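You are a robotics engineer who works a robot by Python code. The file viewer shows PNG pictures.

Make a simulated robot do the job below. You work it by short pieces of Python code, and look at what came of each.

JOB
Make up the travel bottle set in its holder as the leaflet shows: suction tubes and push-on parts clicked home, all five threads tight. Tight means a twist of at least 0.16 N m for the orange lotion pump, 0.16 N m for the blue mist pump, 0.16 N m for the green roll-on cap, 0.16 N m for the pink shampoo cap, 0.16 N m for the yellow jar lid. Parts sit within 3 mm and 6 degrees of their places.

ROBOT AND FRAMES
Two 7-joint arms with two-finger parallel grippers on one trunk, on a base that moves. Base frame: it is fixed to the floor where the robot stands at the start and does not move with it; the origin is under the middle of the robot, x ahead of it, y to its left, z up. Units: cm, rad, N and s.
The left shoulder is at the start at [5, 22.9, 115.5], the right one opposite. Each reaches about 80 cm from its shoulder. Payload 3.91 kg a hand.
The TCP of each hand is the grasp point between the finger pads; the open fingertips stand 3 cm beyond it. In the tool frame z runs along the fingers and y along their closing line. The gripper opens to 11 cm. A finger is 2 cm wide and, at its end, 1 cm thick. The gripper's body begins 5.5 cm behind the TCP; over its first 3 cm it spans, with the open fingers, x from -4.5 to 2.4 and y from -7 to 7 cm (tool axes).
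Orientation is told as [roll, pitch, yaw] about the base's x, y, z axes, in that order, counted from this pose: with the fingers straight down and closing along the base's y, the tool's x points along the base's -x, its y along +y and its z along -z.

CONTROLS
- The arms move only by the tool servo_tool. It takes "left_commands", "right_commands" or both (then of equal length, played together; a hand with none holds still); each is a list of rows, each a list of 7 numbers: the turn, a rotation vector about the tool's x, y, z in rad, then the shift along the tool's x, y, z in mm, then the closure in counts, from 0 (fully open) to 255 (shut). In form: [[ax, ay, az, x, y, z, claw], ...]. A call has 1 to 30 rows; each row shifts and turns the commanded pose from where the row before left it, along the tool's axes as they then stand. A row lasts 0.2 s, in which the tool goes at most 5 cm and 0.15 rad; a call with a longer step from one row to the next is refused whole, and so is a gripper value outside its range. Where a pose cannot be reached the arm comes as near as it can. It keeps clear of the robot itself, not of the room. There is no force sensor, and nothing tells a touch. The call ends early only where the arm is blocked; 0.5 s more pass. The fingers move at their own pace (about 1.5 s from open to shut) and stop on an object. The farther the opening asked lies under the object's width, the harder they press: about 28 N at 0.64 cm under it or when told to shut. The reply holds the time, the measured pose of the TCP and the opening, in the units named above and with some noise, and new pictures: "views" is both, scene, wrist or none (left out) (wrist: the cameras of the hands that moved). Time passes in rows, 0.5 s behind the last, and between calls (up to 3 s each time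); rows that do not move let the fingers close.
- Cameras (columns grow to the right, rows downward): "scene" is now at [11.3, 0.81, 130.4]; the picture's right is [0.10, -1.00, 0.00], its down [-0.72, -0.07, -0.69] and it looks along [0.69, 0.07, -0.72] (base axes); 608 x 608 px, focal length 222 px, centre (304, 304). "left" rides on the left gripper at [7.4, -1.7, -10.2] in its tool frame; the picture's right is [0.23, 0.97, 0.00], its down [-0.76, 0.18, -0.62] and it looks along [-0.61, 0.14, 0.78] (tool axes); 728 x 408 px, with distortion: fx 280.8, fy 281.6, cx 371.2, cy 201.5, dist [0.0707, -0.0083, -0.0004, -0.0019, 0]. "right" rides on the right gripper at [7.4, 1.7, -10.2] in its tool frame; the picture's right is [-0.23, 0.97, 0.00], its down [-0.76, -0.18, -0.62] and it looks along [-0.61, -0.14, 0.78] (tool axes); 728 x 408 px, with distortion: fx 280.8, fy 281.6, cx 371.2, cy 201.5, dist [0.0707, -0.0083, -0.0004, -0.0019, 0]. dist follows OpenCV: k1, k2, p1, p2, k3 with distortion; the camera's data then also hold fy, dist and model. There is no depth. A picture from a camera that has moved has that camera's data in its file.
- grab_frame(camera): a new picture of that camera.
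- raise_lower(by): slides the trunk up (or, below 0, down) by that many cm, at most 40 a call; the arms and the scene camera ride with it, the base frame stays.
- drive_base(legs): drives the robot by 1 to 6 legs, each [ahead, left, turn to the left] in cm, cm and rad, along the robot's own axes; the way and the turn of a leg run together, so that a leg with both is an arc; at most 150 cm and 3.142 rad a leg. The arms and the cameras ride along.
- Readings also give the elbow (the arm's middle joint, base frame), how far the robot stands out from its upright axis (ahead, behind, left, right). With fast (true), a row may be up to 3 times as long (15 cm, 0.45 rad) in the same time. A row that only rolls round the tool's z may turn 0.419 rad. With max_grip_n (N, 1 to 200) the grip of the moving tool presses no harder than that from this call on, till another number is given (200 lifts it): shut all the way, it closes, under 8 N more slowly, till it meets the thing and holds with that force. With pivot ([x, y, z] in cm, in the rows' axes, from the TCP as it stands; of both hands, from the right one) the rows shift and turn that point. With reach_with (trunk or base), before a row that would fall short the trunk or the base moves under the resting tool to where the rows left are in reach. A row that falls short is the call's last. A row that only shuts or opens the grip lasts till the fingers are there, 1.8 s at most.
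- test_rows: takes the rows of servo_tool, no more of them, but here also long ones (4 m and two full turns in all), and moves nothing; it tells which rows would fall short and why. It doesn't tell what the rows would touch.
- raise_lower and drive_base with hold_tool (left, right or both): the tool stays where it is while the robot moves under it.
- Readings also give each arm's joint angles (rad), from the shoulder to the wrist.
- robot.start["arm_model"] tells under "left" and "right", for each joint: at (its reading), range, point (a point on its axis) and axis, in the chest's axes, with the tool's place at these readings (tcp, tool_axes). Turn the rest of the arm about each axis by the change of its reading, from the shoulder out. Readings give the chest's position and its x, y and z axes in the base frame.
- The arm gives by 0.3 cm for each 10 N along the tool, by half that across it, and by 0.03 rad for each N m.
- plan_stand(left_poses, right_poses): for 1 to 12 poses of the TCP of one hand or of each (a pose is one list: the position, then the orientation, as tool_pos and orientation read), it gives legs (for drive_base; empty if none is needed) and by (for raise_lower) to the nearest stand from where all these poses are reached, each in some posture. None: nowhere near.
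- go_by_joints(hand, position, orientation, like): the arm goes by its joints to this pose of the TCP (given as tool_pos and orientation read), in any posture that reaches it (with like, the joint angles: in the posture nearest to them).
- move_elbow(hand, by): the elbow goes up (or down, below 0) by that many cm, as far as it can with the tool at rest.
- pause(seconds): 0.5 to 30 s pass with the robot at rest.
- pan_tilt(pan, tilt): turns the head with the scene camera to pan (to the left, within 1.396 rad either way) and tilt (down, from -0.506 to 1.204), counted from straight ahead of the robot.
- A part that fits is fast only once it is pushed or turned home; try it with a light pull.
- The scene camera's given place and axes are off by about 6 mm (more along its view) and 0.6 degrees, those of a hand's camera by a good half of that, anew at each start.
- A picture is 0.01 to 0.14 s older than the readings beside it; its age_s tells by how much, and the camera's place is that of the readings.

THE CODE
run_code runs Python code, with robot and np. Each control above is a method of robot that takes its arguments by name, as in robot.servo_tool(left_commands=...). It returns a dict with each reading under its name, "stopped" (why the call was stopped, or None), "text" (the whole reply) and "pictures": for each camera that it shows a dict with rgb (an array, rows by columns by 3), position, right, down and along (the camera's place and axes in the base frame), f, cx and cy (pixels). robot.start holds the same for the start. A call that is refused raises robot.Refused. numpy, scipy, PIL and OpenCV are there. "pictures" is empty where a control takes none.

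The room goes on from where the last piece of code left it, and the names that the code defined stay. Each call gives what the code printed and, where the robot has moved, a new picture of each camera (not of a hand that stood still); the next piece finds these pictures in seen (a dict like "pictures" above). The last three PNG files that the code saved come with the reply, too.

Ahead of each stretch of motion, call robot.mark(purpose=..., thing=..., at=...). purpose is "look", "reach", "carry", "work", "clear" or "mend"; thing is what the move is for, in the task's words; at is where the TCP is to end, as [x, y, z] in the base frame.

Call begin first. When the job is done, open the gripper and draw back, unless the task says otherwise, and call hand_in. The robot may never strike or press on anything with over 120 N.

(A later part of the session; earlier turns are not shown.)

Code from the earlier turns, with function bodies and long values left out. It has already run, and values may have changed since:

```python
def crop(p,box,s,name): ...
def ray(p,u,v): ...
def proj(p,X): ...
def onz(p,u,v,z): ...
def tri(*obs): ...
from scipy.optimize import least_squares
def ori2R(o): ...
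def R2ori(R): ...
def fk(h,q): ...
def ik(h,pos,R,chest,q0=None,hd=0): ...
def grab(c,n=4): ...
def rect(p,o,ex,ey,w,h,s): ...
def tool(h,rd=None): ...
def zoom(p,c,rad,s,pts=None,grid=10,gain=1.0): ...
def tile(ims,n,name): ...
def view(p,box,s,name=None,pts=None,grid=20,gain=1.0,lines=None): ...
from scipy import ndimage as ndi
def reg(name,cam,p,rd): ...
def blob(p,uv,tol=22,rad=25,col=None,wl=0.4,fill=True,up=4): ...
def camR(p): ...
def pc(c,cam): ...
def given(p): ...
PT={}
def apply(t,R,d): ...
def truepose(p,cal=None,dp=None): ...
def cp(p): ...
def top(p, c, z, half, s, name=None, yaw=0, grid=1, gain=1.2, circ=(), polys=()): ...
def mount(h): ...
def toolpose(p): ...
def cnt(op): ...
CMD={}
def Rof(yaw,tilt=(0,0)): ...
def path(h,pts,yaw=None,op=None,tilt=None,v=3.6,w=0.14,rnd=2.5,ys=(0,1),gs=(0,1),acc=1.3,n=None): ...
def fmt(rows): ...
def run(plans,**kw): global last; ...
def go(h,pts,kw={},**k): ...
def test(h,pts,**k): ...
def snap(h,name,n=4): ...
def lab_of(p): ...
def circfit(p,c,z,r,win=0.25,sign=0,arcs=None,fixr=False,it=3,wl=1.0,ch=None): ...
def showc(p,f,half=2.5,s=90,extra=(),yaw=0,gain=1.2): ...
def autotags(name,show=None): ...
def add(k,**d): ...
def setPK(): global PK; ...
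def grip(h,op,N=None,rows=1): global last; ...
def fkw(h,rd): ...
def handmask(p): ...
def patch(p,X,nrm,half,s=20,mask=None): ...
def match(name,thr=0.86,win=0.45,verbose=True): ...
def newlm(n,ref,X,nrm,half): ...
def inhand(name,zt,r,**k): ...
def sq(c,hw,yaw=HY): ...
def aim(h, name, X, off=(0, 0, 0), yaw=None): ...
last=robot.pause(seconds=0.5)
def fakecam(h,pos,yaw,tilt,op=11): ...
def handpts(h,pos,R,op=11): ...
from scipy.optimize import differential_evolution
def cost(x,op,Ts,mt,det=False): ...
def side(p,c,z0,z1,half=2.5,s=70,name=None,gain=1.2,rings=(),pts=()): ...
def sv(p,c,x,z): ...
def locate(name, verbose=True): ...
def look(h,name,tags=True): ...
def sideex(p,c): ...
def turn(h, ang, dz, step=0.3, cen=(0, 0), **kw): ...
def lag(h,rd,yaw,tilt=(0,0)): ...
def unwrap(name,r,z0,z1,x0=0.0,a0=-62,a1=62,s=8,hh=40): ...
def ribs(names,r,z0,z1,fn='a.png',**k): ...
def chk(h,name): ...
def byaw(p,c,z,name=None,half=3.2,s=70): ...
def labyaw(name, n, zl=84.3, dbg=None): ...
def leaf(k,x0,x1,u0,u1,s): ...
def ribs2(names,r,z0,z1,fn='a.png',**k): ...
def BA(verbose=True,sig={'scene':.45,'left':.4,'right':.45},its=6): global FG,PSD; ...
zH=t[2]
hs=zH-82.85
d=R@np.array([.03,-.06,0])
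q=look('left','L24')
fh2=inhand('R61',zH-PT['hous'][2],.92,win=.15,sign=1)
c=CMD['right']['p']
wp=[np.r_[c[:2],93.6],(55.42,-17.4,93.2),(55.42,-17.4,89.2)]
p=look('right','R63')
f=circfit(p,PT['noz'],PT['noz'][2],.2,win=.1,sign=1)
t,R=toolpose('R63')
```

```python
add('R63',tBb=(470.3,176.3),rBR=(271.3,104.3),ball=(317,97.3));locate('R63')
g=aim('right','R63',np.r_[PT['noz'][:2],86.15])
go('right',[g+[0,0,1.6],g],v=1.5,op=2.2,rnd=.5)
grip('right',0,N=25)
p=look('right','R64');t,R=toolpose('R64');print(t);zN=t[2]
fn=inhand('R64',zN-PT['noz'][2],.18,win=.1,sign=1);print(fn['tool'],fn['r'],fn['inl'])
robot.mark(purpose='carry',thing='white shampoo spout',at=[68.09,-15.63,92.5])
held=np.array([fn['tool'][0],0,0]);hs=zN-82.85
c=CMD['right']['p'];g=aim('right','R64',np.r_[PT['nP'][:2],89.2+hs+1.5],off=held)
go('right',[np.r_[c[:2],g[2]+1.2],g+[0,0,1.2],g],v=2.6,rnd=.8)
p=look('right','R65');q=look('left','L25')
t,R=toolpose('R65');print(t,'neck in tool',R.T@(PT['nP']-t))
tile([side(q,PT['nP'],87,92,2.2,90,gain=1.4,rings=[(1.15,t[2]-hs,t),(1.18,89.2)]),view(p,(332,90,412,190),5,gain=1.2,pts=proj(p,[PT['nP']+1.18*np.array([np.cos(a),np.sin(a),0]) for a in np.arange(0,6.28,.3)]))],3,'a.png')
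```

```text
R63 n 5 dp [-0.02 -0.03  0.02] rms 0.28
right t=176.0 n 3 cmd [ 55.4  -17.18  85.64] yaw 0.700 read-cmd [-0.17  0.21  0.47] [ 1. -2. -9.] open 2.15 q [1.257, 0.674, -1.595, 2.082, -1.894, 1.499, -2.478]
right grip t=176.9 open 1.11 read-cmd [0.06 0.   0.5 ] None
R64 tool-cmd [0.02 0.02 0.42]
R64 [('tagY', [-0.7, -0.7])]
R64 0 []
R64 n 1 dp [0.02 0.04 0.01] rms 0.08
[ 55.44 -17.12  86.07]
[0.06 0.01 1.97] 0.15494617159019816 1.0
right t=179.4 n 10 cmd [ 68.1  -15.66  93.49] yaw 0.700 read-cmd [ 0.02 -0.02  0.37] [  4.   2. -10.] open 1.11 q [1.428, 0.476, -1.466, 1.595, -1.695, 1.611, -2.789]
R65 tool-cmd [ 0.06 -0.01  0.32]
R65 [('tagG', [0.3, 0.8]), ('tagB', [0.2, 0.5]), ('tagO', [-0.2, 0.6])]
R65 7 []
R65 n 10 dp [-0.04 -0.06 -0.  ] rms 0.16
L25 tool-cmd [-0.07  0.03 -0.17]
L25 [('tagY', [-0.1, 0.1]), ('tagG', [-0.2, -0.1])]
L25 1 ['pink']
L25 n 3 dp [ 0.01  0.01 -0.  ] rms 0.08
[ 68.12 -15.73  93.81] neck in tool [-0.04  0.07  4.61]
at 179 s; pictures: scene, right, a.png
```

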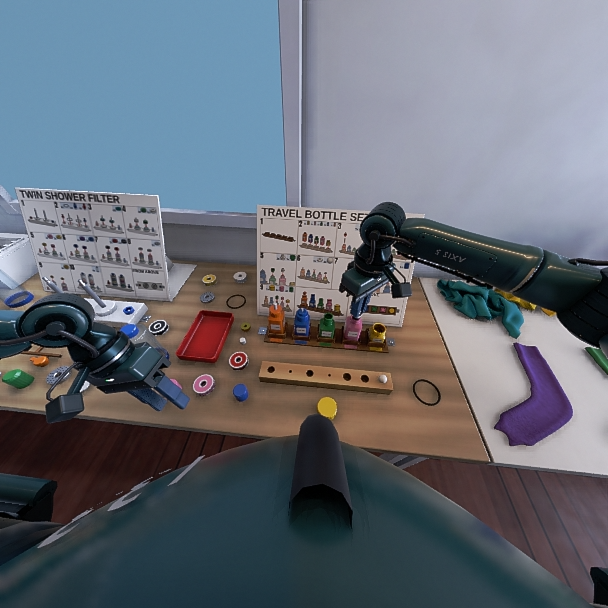

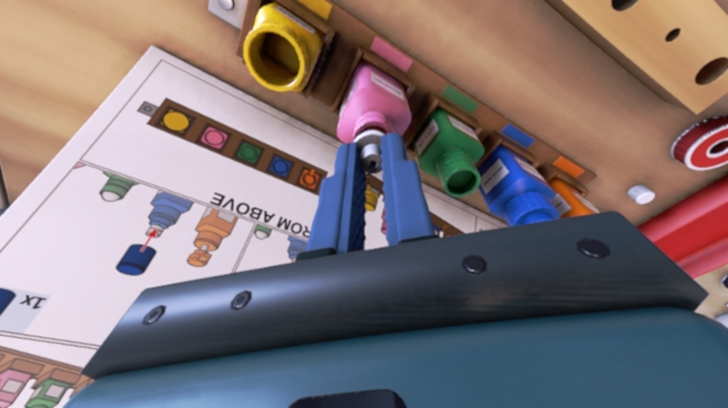

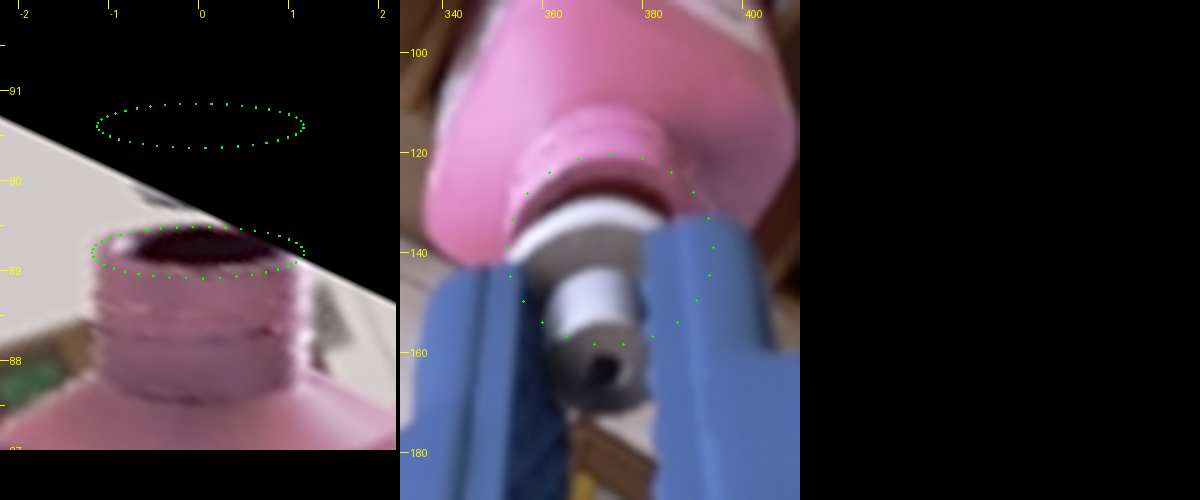

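```python
robot.mark(purpose='work',thing='white shampoo spout',at=[68.1,-15.6,92.4])
d=R@np.array([-.09,.06,0]);d[2]=0;c=CMD['right']['p']+d
go('right',[c+[0,0,-.35],c+[0,0,-2.02]],v=.35,acc=.25,rnd=.1)
p=look('right','R66');q=look('left','L26')
t,R=toolpose('R66');print(t,'neck in tool',R.T@(PT['nP']-t),hs)
fn2=inhand('R66',zN-PT['noz'][2],.18,win=.1,sign=1);print(fn2['tool'],fn2['r'],fn2['inl'])
tile([side(q,PT['nP'],87,91,2.2,90,gain=1.4,rings=[(1.18,89.2)]),view(p,(332,100,412,180),5,gain=1.2)],3,'a.png')
```

```text
right t=181.0 n 7 cmd [ 68.13 -15.55  91.47] yaw 0.700 read-cmd [-0.1   0.07  0.96] [ 3. -2. -9.] open 1.11 q [1.403, 0.471, -1.48, 1.592, -1.719, 1.587, -2.787]
R66 tool-cmd [-0.08  0.09  0.96]
R66 [('tagG', [1.2, 0.2]), ('tagB', [1.2, 0.0]), ('tagO', [0.6, 0.1])]
R66 7 []
R66 n 10 dp [ 0.01 -0.09  0.02] rms 0.18
L26 tool-cmd [-0.12  0.05 -0.15]
L26 [('tagY', [-0.0, 0.1]), ('tagG', [-0.2, -0.1])]
L26 1 ['pink']
L26 n 3 dp [-0.01  0.01 -0.  ] rms 0.08
[ 68.06 -15.56  92.45] neck in tool [ 0.04 -0.08  3.25] 3.2229864235966375
[0.06 0.02 1.97] 0.16119441438893053 0.9777777777777777
at 181 s; pictures: scene, right, a.png
```

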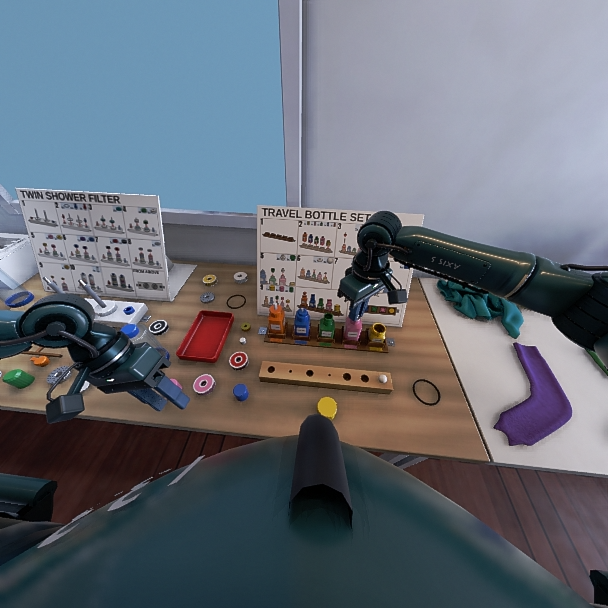

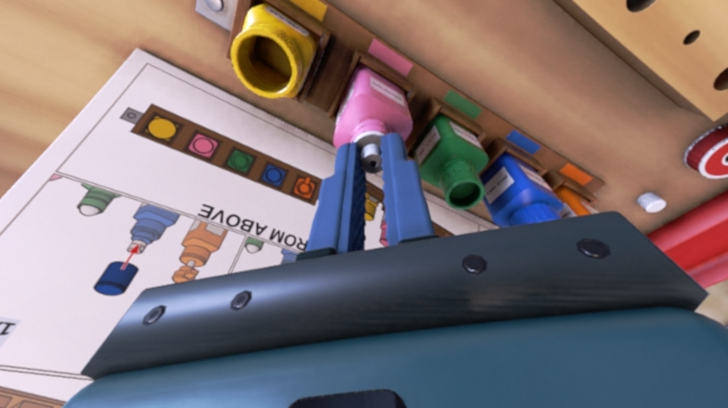

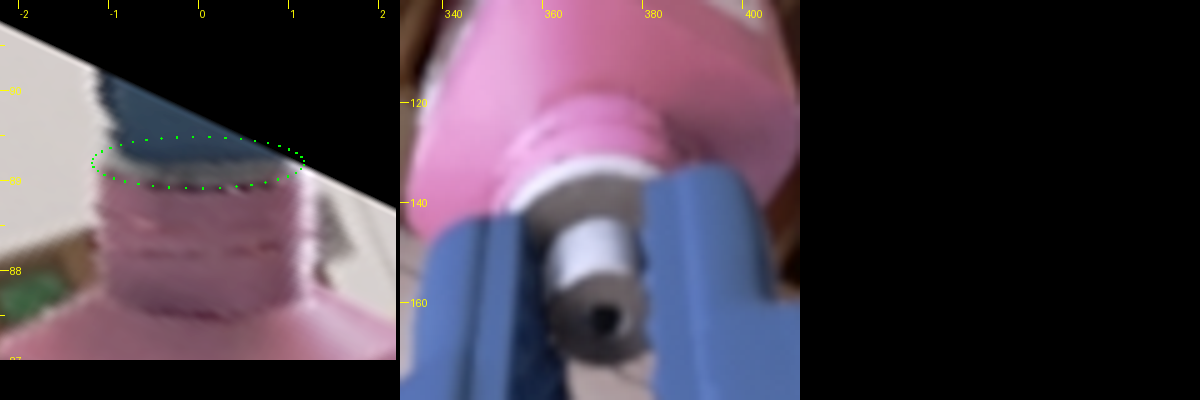

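```python
c=CMD['right']['p']
go('right',[c+[0,0,1.05]],v=.6,acc=.4)
p=look('right','R67');t,R=toolpose('R67');print(t)
tile([view(cp(k),(325,50,425,180),4,gain=1.2) for k in('R66','R67')],2,'a.png')
```

```text
right t=182.1 n 3 cmd [ 68.13 -15.55  92.52] yaw 0.700 read-cmd [-0.09  0.11  0.2 ] [  1.  -2. -10.] open 1.11 q [1.412, 0.469, -1.478, 1.595, -1.712, 1.595, -2.782]
R67 tool-cmd [-0.09  0.13  0.28]
R67 [('tagG', [0.9, 0.5]), ('tagB', [0.8, 0.2]), ('tagO', [0.3, 0.3])]
R67 7 []
R67 n 10 dp [-0.01 -0.09  0.03] rms 0.18
[ 68.03 -15.51  92.82]
at 182 s; pictures: scene, right, a.png
```

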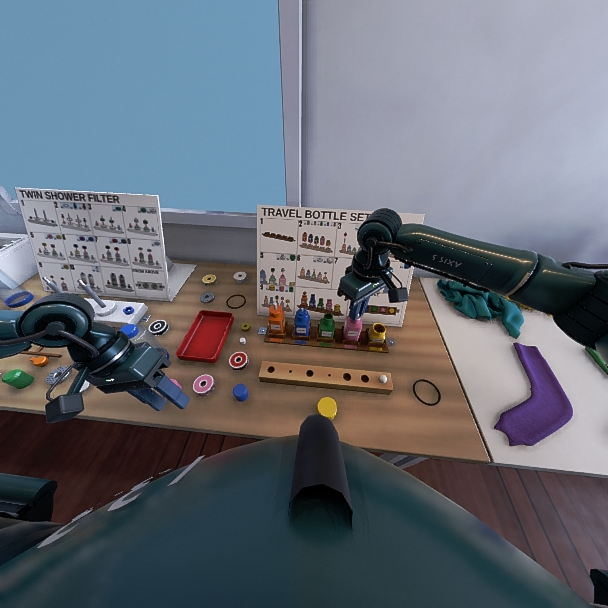

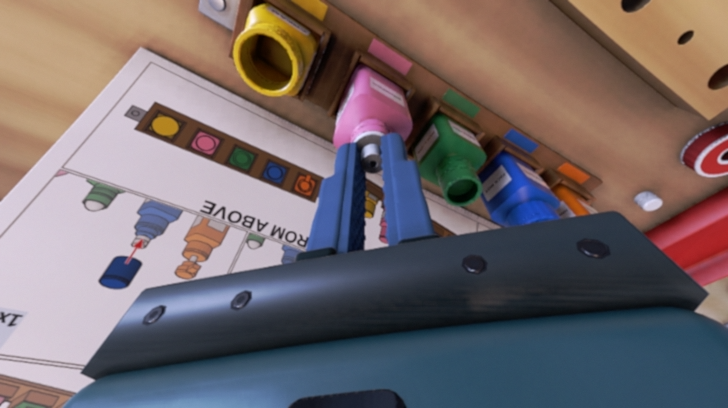

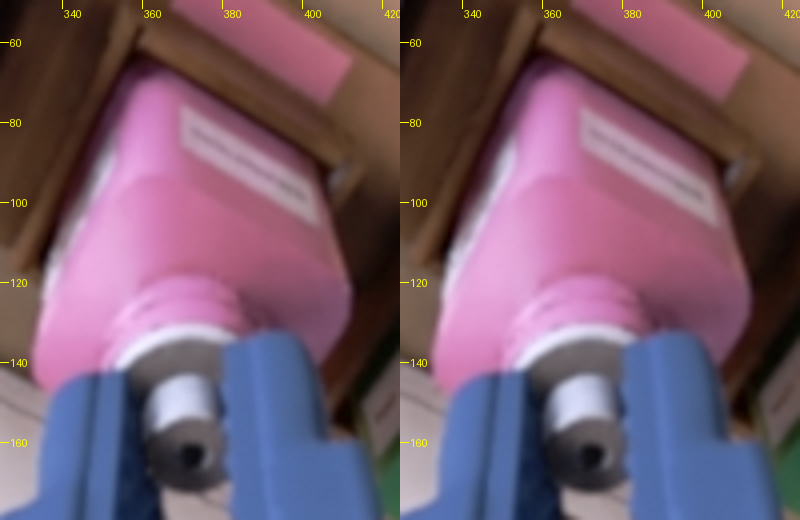

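```python
c=CMD['right']['p']
go('right',[c+[0,0,-.45]],v=.6,acc=.4)
robot.mark(purpose='clear',thing='white shampoo spout',at=[68.1,-15.6,95])
grip('right',2.6)
robot.mark(purpose='reach',thing='roll-on ball',at=[55.17,-21.14,86.3])
c=CMD['right']['p'];wp=[np.r_[c[:2],94.8],(55.15,-21.15,93),(55.15,-21.15,88.9)]
go('right',wp,op=2.8,gs=(.3,1),rnd=1.0)
p=look('right','R68')
def ballfit(k,X,r=.9,arcs=None):
    p=cp(k);o=p['position'];d=X-o;D=np.linalg.norm(d);d/=D;a=np.cross(d,[0,0,1.]);a/=np.linalg.norm(a);b=np.cross(d,a)
    lab=lab_of(p);an=np.radians(np.arange(0,360,6));rs=np.arange(r-.25,r+.25,.01)
    if arcs is not None: an=an[np.any([((np.degrees(an)-x)%360)<=(y-x) for x,y in arcs],0)]
    Q=X+rs[None,:,None]*(np.cos(an)[:,None,None]*a+np.sin(an)[:,None,None]*b);uv=proj(p,Q.reshape(-1,3)).reshape(len(an),len(rs),2)
    pr=np.stack([ndi.map_coordinates(lab[...,j],[uv[...,1],uv[...,0]],order=3,mode='nearest') for j in range(3)],-1)
    m=np.linalg.norm(ndi.gaussian_filter1d(pr,2,axis=1,order=1,mode='nearest'),axis=2);E=rs[m.argmax(1)][:,None]*np.stack([np.cos(an),np.sin(an)],1)
    s=least_squares(lambda x:np.linalg.norm(E-x[:2],axis=1)-x[2],[0,0,r],loss='cauchy',f_scale=.02).x
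    return proj(p,X+s[0]*a+s[1]*b),s[2]
for k in('R68','R63','R57','R6','R11','R1','L0','R53'):
    uv,r_=ballfit(k,PT['ball']);print(k,uv-proj(cp(k),PT['ball']),round(r_,3))
    if k!='R53':add(k,ball=uv)
add('R68',tBb=blob(p,proj(p,PT['tBb']),rad=10,tol=14)[0])
BA(False);t,R=toolpose('R68');print(PT['ball'],PSD['ball'],t,R.T@(PT['ball']-t))
tile([top(cp('R65'),PT['nG'],88.7,2,100,gain=1.8,circ=(.93,)),side(cp('L4'),PT['hous'],82,85.5,2,100,gain=1.8,rings=[(.93,83.96),(.93,83.05)]),leaf('R65',36,42,8,12,90)],3,'a.png')
```

```text
right t=182.8 n 2 cmd [ 68.13 -15.55  92.07] yaw 0.700 read-cmd [-0.12  0.07  0.44] [ -3.  -1. -11.] open 1.11 q [1.407, 0.468, -1.48, 1.593, -1.719, 1.59, -2.782]
right grip t=183.3 open 2.59 read-cmd [-0.14  0.12  0.42] None
right t=185.3 n 8 cmd [ 55.15 -21.15  88.9 ] yaw 0.700 read-cmd [-0.18  0.14  0.16] [ -2.  -3. -12.] open 2.78 q [1.286, 0.819, -1.529, 2.157, -1.827, 1.541, -2.56]
R68 tool-cmd [-0.06  0.1   0.18]
R68 []
R68 0 []
R68 n 0 dp [0. 0. 0.] rms 0.00
R68 [0.77 0.85] 0.91
R63 [0.57 0.33] 0.902
R57 [1.62 0.86] 0.902
R6 [ 0.38 -0.4 ] 0.901
R11 [ 0.78 -0.13] 0.908
R1 [0.07 0.43] 0.901
L0 [1.36 0.31] 0.906
R53 [ 2.12 -0.59] 0.906
[ 55.22 -21.09  83.55] [0.03 0.02 0.07] [ 55.08 -21.09  89.04] [-0.1  -0.07  5.49]
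at 185 s; pictures: scene, right, a.png
```

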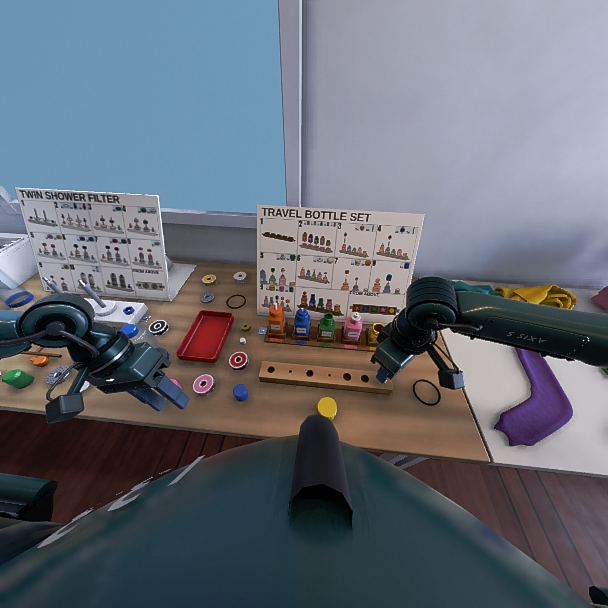

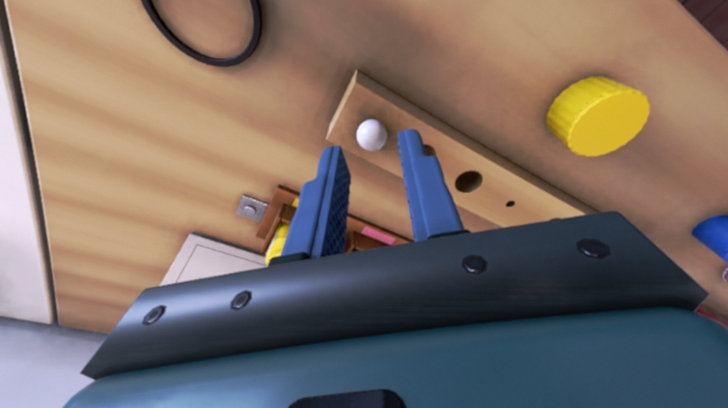

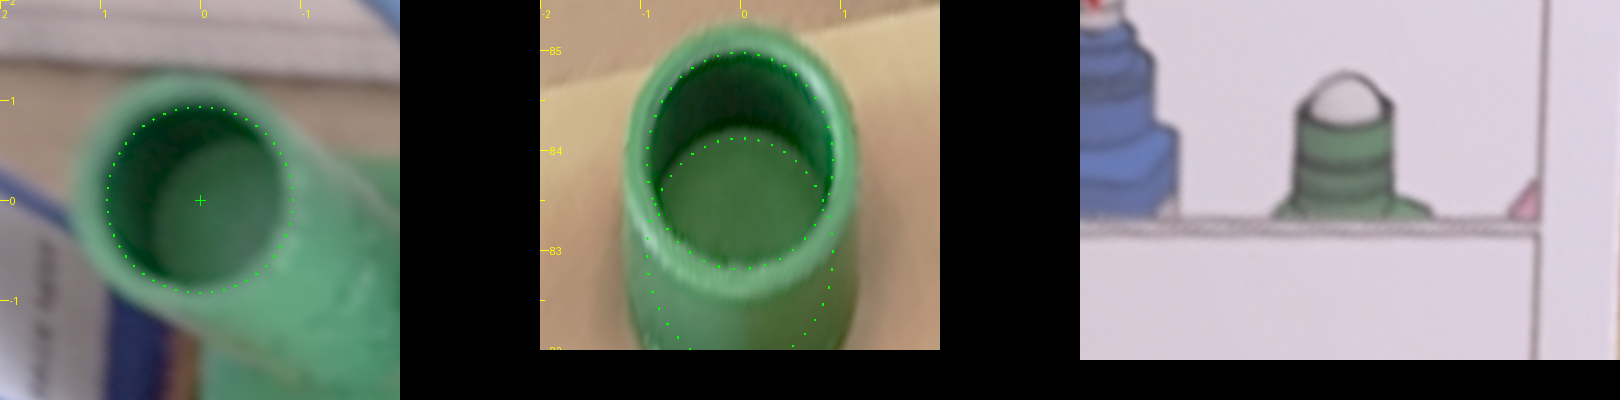

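```python
for k in('R65','R66','R67'):
    ff=circfit(cp(k),PT['nG'],88.71,.93,win=.15,sign=1);print(k,ff['c'],ff['r'],ff['inl'])
HG=ff['c']
g=aim('right','R68',np.r_[PT['ball'][:2],86.12])
go('right',[g+[0,0,1.4],g],v=1.5,op=2.6,rnd=.5)
grip('right',0,N=15)
p=look('right','R69');t,R=toolpose('R69');zb=t[2]-83.55;print(t,zb)
uv,r_=ballfit('R69',t+R@[0,0,zb],arcs=[(50,130),(230,310)]);hb=R.T@(onz(p,*uv,83.55)-t);print(hb,r_)
held=np.array([hb[0],0,0])
robot.mark(purpose='carry',thing='roll-on ball',at=[HG[0],HG[1],91.7])
c=CMD['right']['p'];g=aim('right','R69',np.r_[HG[:2],88.71+zb+2.6],off=held)
go('right',[np.r_[c[:2],95],np.r_[g[:2],95],g],v=2.6,rnd=.8)
p=look('right','R70');q=look('left','L27')
ff=circfit(p,HG,88.71,.93,win=.15,sign=1,arcs=[(90,350)]);print(ff['c'],ff['r'],ff['inl'])
t,R=toolpose('R70');print(t,'cup in tool',R.T@(HG-t),R.T@(ff['c']-t))
tile([showc(p,ff,2.2,90,yaw=.7,gain=1.5),side(q,HG,87,92,2.2,80,gain=1.4,rings=[(1.15,88.71)],pts=[t+R@(held+[0,0,zb])])],3,'a.png')
```

```text
R65 [68.46 -9.   88.71] 0.9186474264017503 0.9666666666666667
R66 [68.48 -9.   88.71] 0.9163660291573359 0.9333333333333333
R67 [68.46 -9.   88.71] 0.9072943644959104 0.9888888888888889
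right t=186.3 n 3 cmd [ 55.28 -21.16  85.98] yaw 0.700 read-cmd [-0.    0.23  0.31] [ -2.  -3. -12.] open 2.6 q [1.236, 0.806, -1.566, 2.122, -1.897, 1.494, -2.571]
right grip t=187.3 open 1.66 read-cmd [0.04 0.2  0.35] None
R69 tool-cmd [0.01 0.26 0.36]
R69 []
R69 0 []
R69 n 0 dp [0. 0. 0.] rms 0.00
[ 55.29 -20.9   86.34] 2.7885050362489068
[-0.05 -0.01  2.79] 0.9277476737882934
right t=190.1 n 12 cmd [68.42 -9.29 93.74] yaw 0.700 read-cmd [-0.04  0.13  0.47] [  2.   1. -11.] open 1.66 q [1.449, 0.29, -1.478, 1.489, -1.691, 1.616, -2.707]
R70 tool-cmd [-0.04  0.16  0.49]
R70 [('tagG', [-0.3, 0.3]), ('tagB', [-0.1, 0.2]), ('tagO', [-0.1, 0.3])]
R70 4 ['red']
R70 n 7 dp [-0.02 -0.    0.01] rms 0.08
L27 tool-cmd [-0.05  0.08 -0.17]
L27 [('tagY', [0.7, -0.0]), ('tagG', [0.6, -0.1])]
L27 1 ['pink']
L27 n 3 dp [-0.01 -0.03  0.02] rms 0.06
[68.44 -9.07 88.71] 0.8903976249198635 0.7076923076923077
[68.36 -9.13 94.23] cup in tool [-0.16  0.01  5.52] [-0.1  -0.02  5.52]
at 190 s; pictures: scene, right, a.png
```

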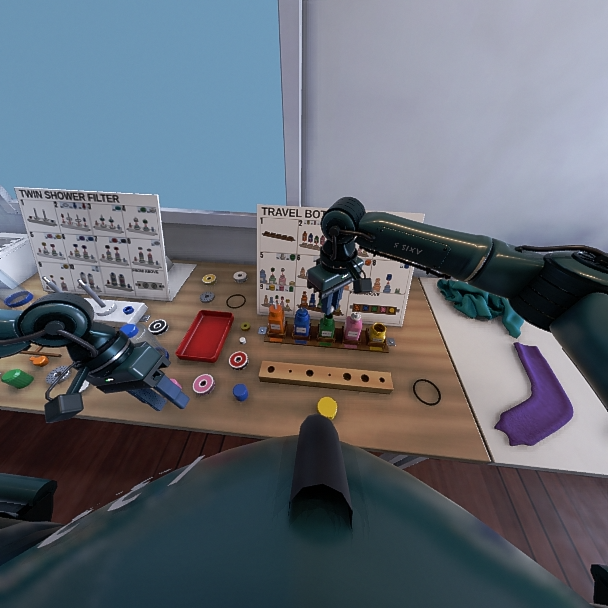

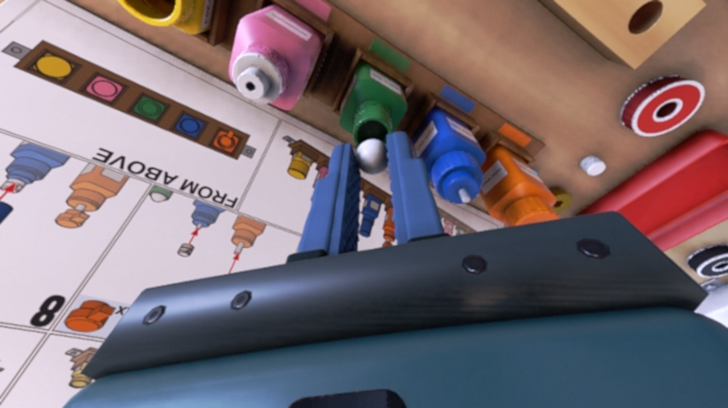

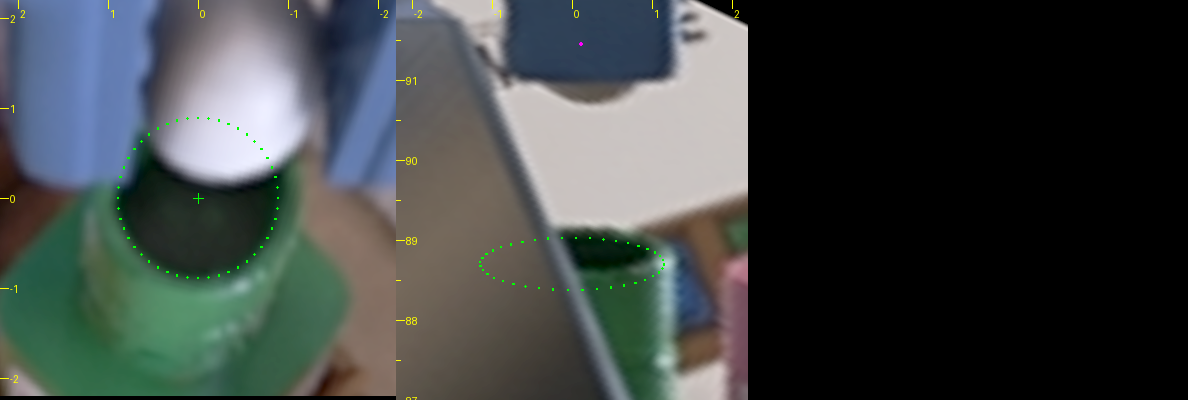

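```python
robot.mark(purpose='work',thing='roll-on ball',at=[HG[0],HG[1],91.6])
d=R@np.array([-.1,-.01,0]);d[2]=0;c=CMD['right']['p']+d
go('right',[c+[0,0,-.9],c+[0,0,-2.9]],v=.5,acc=.25,rnd=.3)
p=look('right','R71')
t,R=toolpose('R71');print(t,'cup in tool',R.T@(HG-t))
tile([view(cp(k),(332,105,412,185),5,gain=1.3) for k in('R70','R71')],2,'a.png')
```

```text
right t=191.8 n 7 cmd [68.5  -9.23 90.84] yaw 0.700 read-cmd [0.07 0.06 1.  ] [  5.  -4. -11.] open 1.66 q [1.41, 0.286, -1.504, 1.471, -1.726, 1.571, -2.719]
R71 tool-cmd [0.1  0.09 0.97]
R71 [('tagG', [-1.2, 1.6]), ('tagB', [-0.9, 1.5]), ('tagO', [-1.2, 1.3])]
R71 2 []
R71 n 5 dp [-0.1   0.02 -0.05] rms 0.09
[68.49 -9.12 91.76] cup in tool [-0.04  0.1   3.05]
at 192 s; pictures: scene, right, a.png
```

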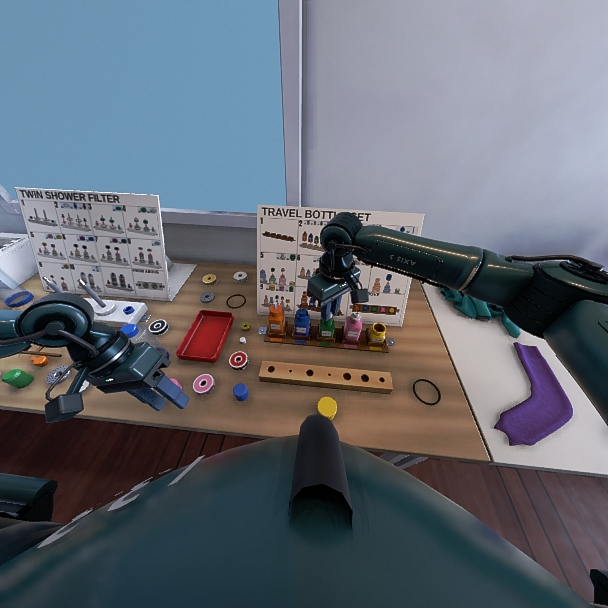

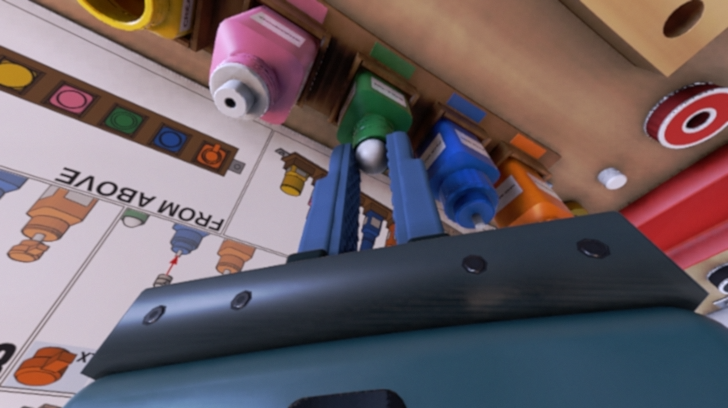

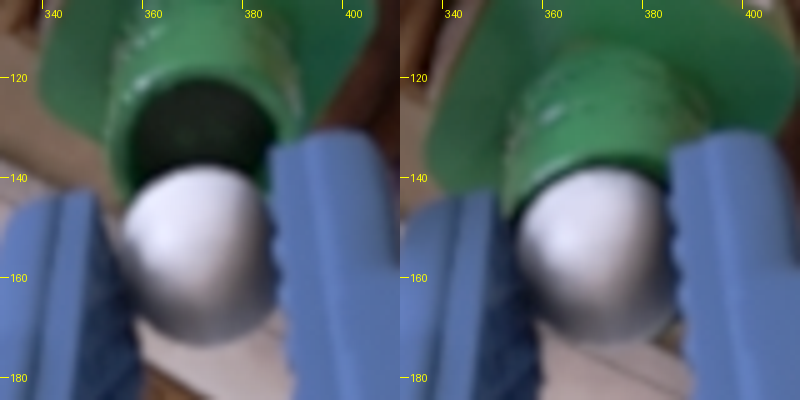

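```python
grip('right',2.4)
c=CMD['right']['p']+R@np.array([0,.06,0])*[1,1,0]
go('right',[np.r_[c[:2],93.2]],v=1.2,acc=.6)
grip('right',0,N=15)
p=look('right','R72');q=look('left','L28');t,R=toolpose('R72');print(t)
im0=side(q,HG,87.5,91.5,2,100,gain=1.4,rings=[(1.15,88.71)])
g=aim('right','R72',np.r_[HG[:2],92.71-.75])
go('right',[g],v=.4,acc=.25)
p=look('right','R73');q=look('left','L29');t,R=toolpose('R73');print(t,'cup in tool',R.T@(HG-t))
tile([im0,side(q,HG,87.5,91.5,2,100,gain=1.4,rings=[(1.15,88.71)]),view(p,(332,105,412,185),5,gain=1.3)],3,'a.png')
```

```text
right grip t=192.5 open 2.42 read-cmd [0.11 0.08 0.99] None
right t=193.7 n 4 cmd [68.46 -9.19 93.2 ] yaw 0.700 read-cmd [-0.12  0.19  0.42] [  6.  -3. -10.] open 2.47 q [1.44, 0.288, -1.487, 1.489, -1.7, 1.6, -2.705]
right grip t=194.9 open 0.0 read-cmd [-0.12  0.18  0.38] None
R72 tool-cmd [-0.14  0.21  0.41]
R72 [('tagG', [0.8, -0.2]), ('tagB', [0.9, -0.1]), ('tagO', [1.0, 0.1])]
R72 4 ['red']
R72 n 7 dp [ 0.04 -0.03 -0.03] rms 0.04
L28 tool-cmd [-0.01  0.05 -0.14]
L28 [('tagY', [-0.1, 0.6]), ('tagG', [0.0, 0.5])]
L28 1 ['pink']
L28 n 3 dp [-0.04 -0.01 -0.02] rms 0.06
[68.37 -9.02 93.57]
right t=196.5 n 6 cmd [68.56 -9.17 91.59] yaw 0.700 read-cmd [-0.05  0.04  1.01] [  3.  -9. -11.] open 0.0 q [1.424, 0.288, -1.499, 1.484, -1.719, 1.581, -2.709]
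R73 tool-cmd [-0.13  0.09  0.91]
R73 [('tagG', [-0.5, -0.1]), ('tagB', [-0.1, 0.1]), ('tagO', [-0.4, 0.0])]
R73 4 ['red']
R73 n 7 dp [-0.01  0.01  0.01] rms 0.09
L29 tool-cmd [-0.04  0.06 -0.15]
L29 [('tagY', [-0.2, 0.6]), ('tagP', [-0.1, 0.3]), ('tagG', [-0.0, 0.6])]
L29 1 ['pink']
L29 n 4 dp [-0.04 -0.01 -0.02] rms 0.10
[68.42 -9.07 92.51] cup in tool [-0.05  0.03  3.8 ]
at 197 s; pictures: scene, right, a.png
```

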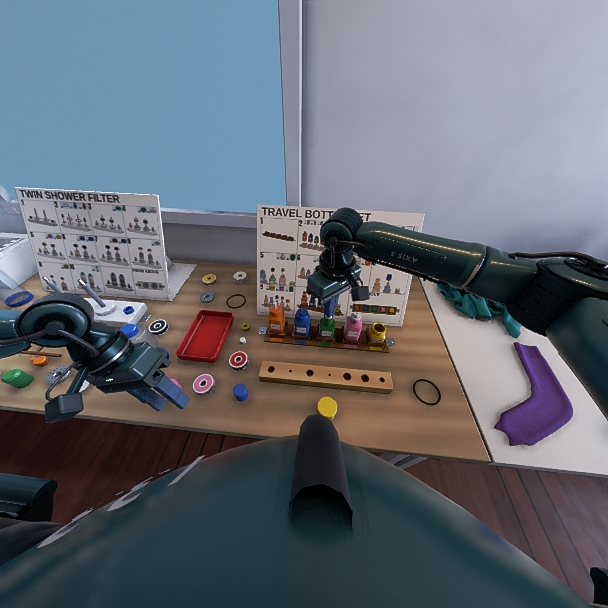

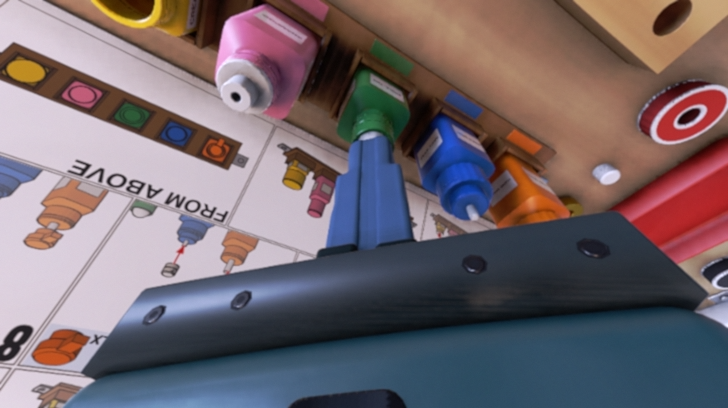

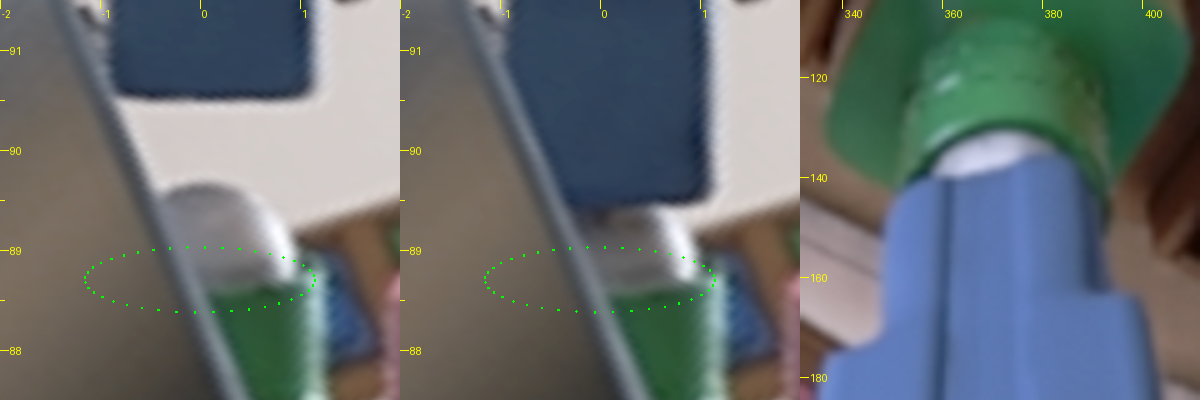

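```python
c=CMD['right']['p']
go('right',[c+[0,0,-.35]],v=.4,acc=.35)
robot.mark(purpose='clear',thing='roll-on ball',at=[54,-38,98])
wp=[np.r_[c[:2],98],(54,-38,98)]
for yw in(.7,):print(ik('right',wp[-1],Rof(yw),(20.65,-3.28,115.3),hd=-.0675,q0=last['right_joint angles']))
test('right',wp,yaw=.3,op=5.5,gs=(.25,1),ys=(.2,1),rnd=1.5)
```

```text
right t=197.1 n 1 cmd [68.56 -9.17 91.24] yaw 0.700 read-cmd [0.06 0.09 1.21] [  4. -10. -11.] open 0.0 q [1.422, 0.284, -1.499, 1.477, -1.721, 1.578, -2.714]
(array([ 1.48,  1.33, -1.4 ,  2.19, -1.57,  1.66, -3.  ]), np.float64(1.339053169486215))
13 every row is in reach
at 197 s; pictures: scene
```

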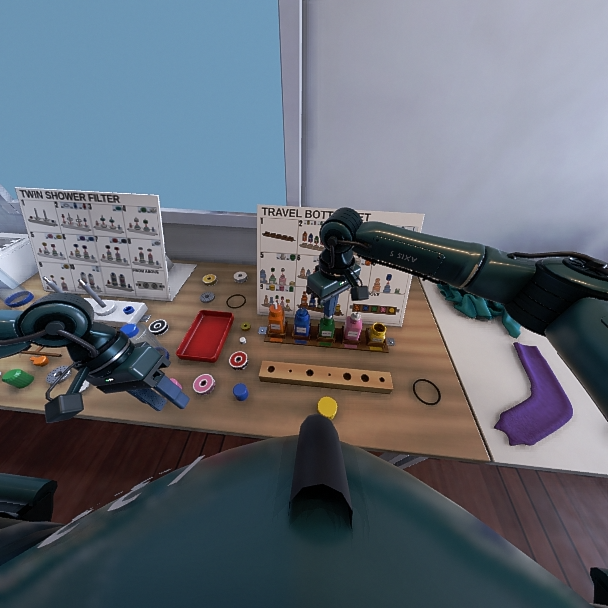

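```python
MKr={op:ndi.distance_transform_edt(1-handmask(fakecam('right',[0,0,0],0,(0,0),op))) for op in(0,5.5)}
Tr=np.array([[67.6,-22.2,85.5],[67.6,-22.2,88.5],[68.9,-2.5,89.5],[68.9,-2.5,93],[69.3,4.1,90.5],[69.3,4.1,94],[68.1,-15.6,88],[68.1,-15.6,92]])
def costr(x,op,mt,det=False):
    pos,yw,tl=x[:3],x[3],x[4:];R=Rof(yw,tl);Hp=handpts('right',pos,R,op);pen=0
    pen+=max(0,np.linalg.norm(tl)-mt)*20+max(0,86-Hp[:,2].min())+max(0,13-np.linalg.norm(Hp[:,:2]-[67.6,-22.2],axis=1).min())+max(0,40-Hp[:,0].min())+max(0,Hp[:,0].max()-70)
    mt_,mR=mount('right');cpos=pos+R@mt_;cc=(Tr-cpos)@(R@mR)
    if cc[:,2].min()<3:return 1e3
    uv=pc(cc,'right');cl=np.clip(uv,18,[710,390]);pen+=np.abs(uv-cl).sum()*.1+np.maximum(0,14-MKr[op][cl[:,1].astype(int),cl[:,0].astype(int)]).sum()*.3
    d=Tr[3]-cpos;el=np.degrees(np.arcsin(-d[2]/np.linalg.norm(d)));res=np.linalg.norm(uv[3]-uv[2])/3.5
    if det:return round(pen,2),round(el,1),round(res,1),cpos,uv[::2].round(0).tolist()
    return pen*10-res+.1*el
for op,mt in((5.5,.5),(5.5,.75),(0,.5),(0,.75)):
    s=differential_evolution(costr,[(44,68),(-48,-25),(86,102),(-.6,.6),(-.8,.8),(-.8,.8)],args=(op,mt),maxiter=70,popsize=15,seed=1,polish=False)
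    x=s.x;q_,e=ik('right',x[:3],Rof(x[3],x[4:]),(20.65,-3.28,115.3),hd=-.0675,q0=[1.3,1.1,-1.4,2.1,-1.7,1.6,-2.4]);print(op,x,costr(x,op,mt,True),q_,round(e,2))
```

```text
5.5 [ 63.56 -39.84  90.7    0.42   0.49  -0.12] (np.float64(0.01), np.float64(6.5), np.float64(11.3), array([ 55.31, -45.66,  98.13]), [[505.0, 149.0], [642.0, 158.0], [675.0, 159.0], [567.0, 160.0]]) [ 0.72  1.18 -0.73  1.8  -1.57  1.37 -3.  ] 4.2
5.5 [ 63.84 -39.77  91.07  -0.03   0.73   0.13] (np.float64(0.0), np.float64(9.7), np.float64(14.0), array([ 58.09, -45.54, 100.58]), [[486.0, 111.0], [627.0, 46.0], [661.0, 28.0], [552.0, 86.0]]) [ 0.91  1.06 -0.92  1.33 -1.14  1.61 -3.  ] 0.0
0 [ 62.91 -40.49  91.04   0.38   0.5    0.02] (np.float64(0.0), np.float64(8.2), np.float64(11.7), array([ 55.91, -46.42,  99.57]), [[503.0, 163.0], [639.0, 165.0], [672.0, 164.0], [565.0, 170.0]]) [ 0.64  1.04 -0.52  1.69 -1.57  1.65 -3.  ] 3.98
0 [ 61.85 -37.22  90.15  -0.07   0.75   0.07] (np.float64(0.0), np.float64(8.6), np.float64(14.4), array([ 55.54, -42.76,  99.43]), [[479.0, 133.0], [623.0, 53.0], [659.0, 32.0], [546.0, 104.0]]) [ 1.02  1.19 -1.2   1.52 -1.    1.36 -2.98] 0.0
at 197 s; pictures: none, as the robot has not moved
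```

```python
for x in ([58,-39,91,0,.55,0],[57,-38.5,91,0,.6,0],[57,-38.5,91,.1,.55,-.05]):
    x=np.array(x);q_,e=ik('right',x[:3],Rof(x[3],x[4:]),(20.65,-3.28,115.3),hd=-.0675,q0=[1.3,1.1,-1.4,2.1,-1.7,1.6,-2.4]);print(costr(x,5.5,.8,True),q_,round(e,2))
x=np.array([57,-38.5,91,0,.6,0]);wp=[np.r_[c[:2],97],(58,-33,96),x[:3]]
test('right',wp,yaw=x[3],tilt=x[4:],op=5.5,gs=(.25,1),ys=(.2,1),rnd=1.5)
go('right',wp,yaw=x[3],tilt=x[4:],op=5.5,gs=(.25,1),ys=(.2,1),rnd=1.5)
p=look('right','R74');q=look('left','L30')
tile([side(q,HG,87.5,91,2,100,gain=1.4,rings=[(1.15,88.71)]),side(p,HG,87.5,91,2,100,gain=1.4,rings=[(1.15,88.71)]),side(p,PT['nB'],87,93,2,70,gain=1.4),side(p,PT['nO'],87,93,2,70,gain=1.4)],4,'a.png')
```

```text
(np.float64(13.02), np.float64(9.6), np.float64(15.2), array([ 50.84, -42.96, 100.49]), [[511.0, 161.0], [683.0, 97.0], [732.0, 76.0], [584.0, 142.0]]) [ 1.14  1.37 -1.34  1.78 -1.15  1.25 -2.94] 0.0
(np.float64(8.65), np.float64(9.2), np.float64(13.6), array([ 49.84, -42.92, 100.28]), [[497.0, 170.0], [653.0, 106.0], [695.0, 86.0], [565.0, 151.0]]) [ 1.13  1.4  -1.36  1.81 -1.09  1.22 -2.97] 0.0
(np.float64(10.69), np.float64(8.5), np.float64(12.5), array([ 49.23, -42.97,  99.75]), [[492.0, 176.0], [647.0, 130.0], [689.0, 115.0], [558.0, 165.0]]) [ 0.73  1.4  -0.9   1.86 -1.22  1.24 -3.  ] 0.0
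13 every row is in reach
right t=200.5 n 13 cmd [ 57.  -38.5  91. ] yaw 0.000 read-cmd [-0.23  0.14  0.51] [  1.  -2. -13.] open 5.49 q [1.042, 1.414, -1.251, 1.82, -1.103, 1.227, -2.95]
R74 tool-cmd [-0.27  0.14  0.55]
R74 [('tagG', [-0.0, 0.3]), ('tagB', [-0.2, 0.3])]
R74 16 []
R74 n 18 dp [-0.01 -0.01 -0.01] rms 0.22
L30 tool-cmd [-0.08  0.08 -0.17]
L30 [('tagY', [0.2, 0.1]), ('tagP', [0.0, -0.4]), ('tagG', [0.0, -0.1])]
L30 1 ['pink']
L30 n 4 dp [ 0.01 -0.01  0.  ] rms 0.14
at 200 s; pictures: scene, right, a.png
```

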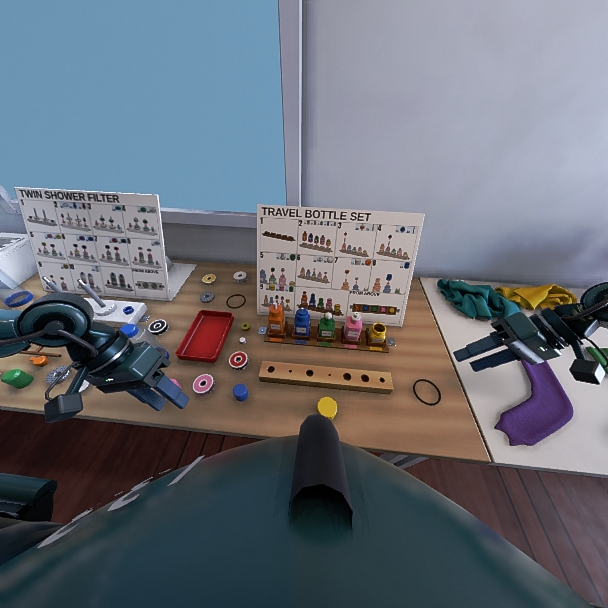

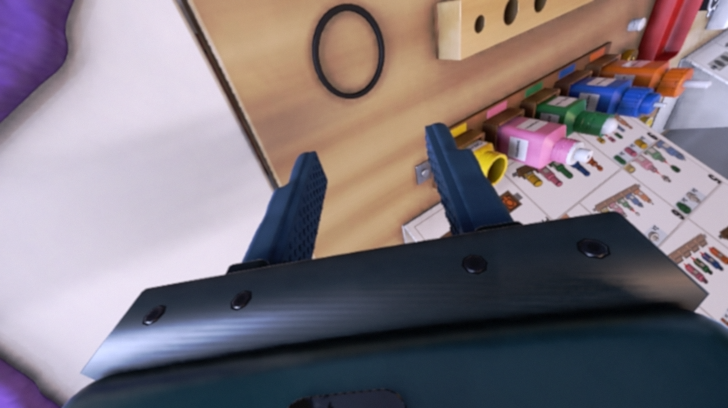

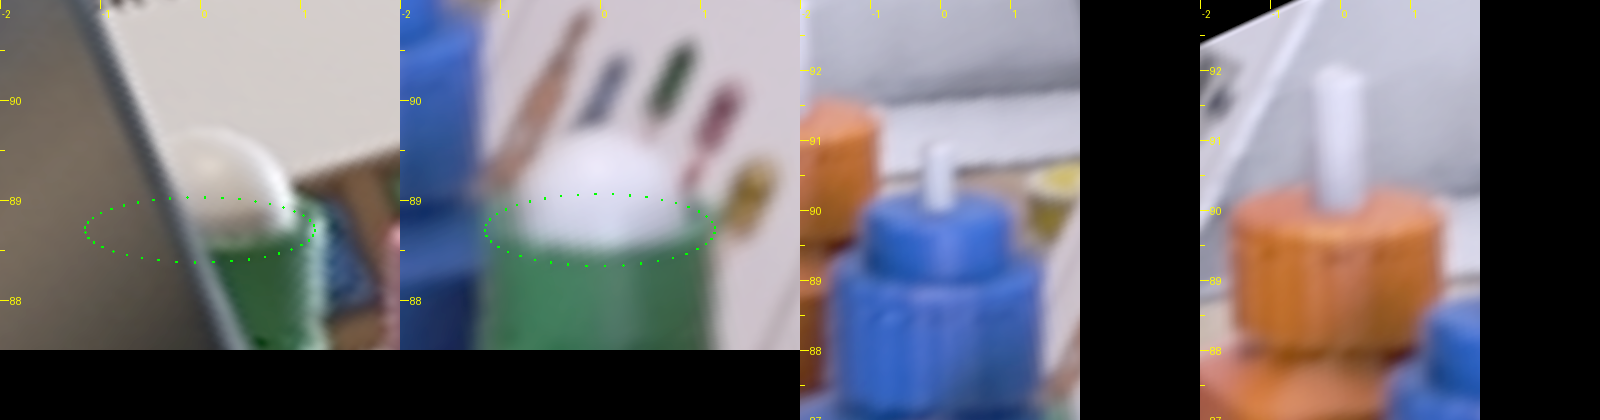

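```python
robot.mark(purpose='reach',thing='white inner lid of the jar',at=[52.3,46.85,83.8])
wp=[(49,32,92),(52.3,46.85,91),(52.3,46.85,87.2)]
go('left',wp,yaw=.45,tilt=(0,0),op=2.6,ys=(0,.7),rnd=1.5)
p=look('left','L31',tags=False)
view(p,(250,30,620,260),4,'a.png',pts=[proj(p,PT[n]) for n in('knob','mesh','head','capG')])
tile([side(cp(k),PT['knob'],79,83,2.2,80,gain=1.2) for k in('L7','L6','L3','L31')],4,'b.png')
```

```text
left t=203.0 n 11 cmd [52.3  46.85 87.2 ] yaw 0.450 read-cmd [0.   0.09 0.08] [-3. -1.  1.] open 2.58 q [1.499, 1.805, -1.817, 1.909, -1.66, 1.267, -2.506]
L31 tool-cmd [0.02 0.03 0.03]
L31 0 []
L31 n 0 dp [0. 0. 0.] rms 0.00
at 203 s; pictures: scene, left, a.png, b.png
```

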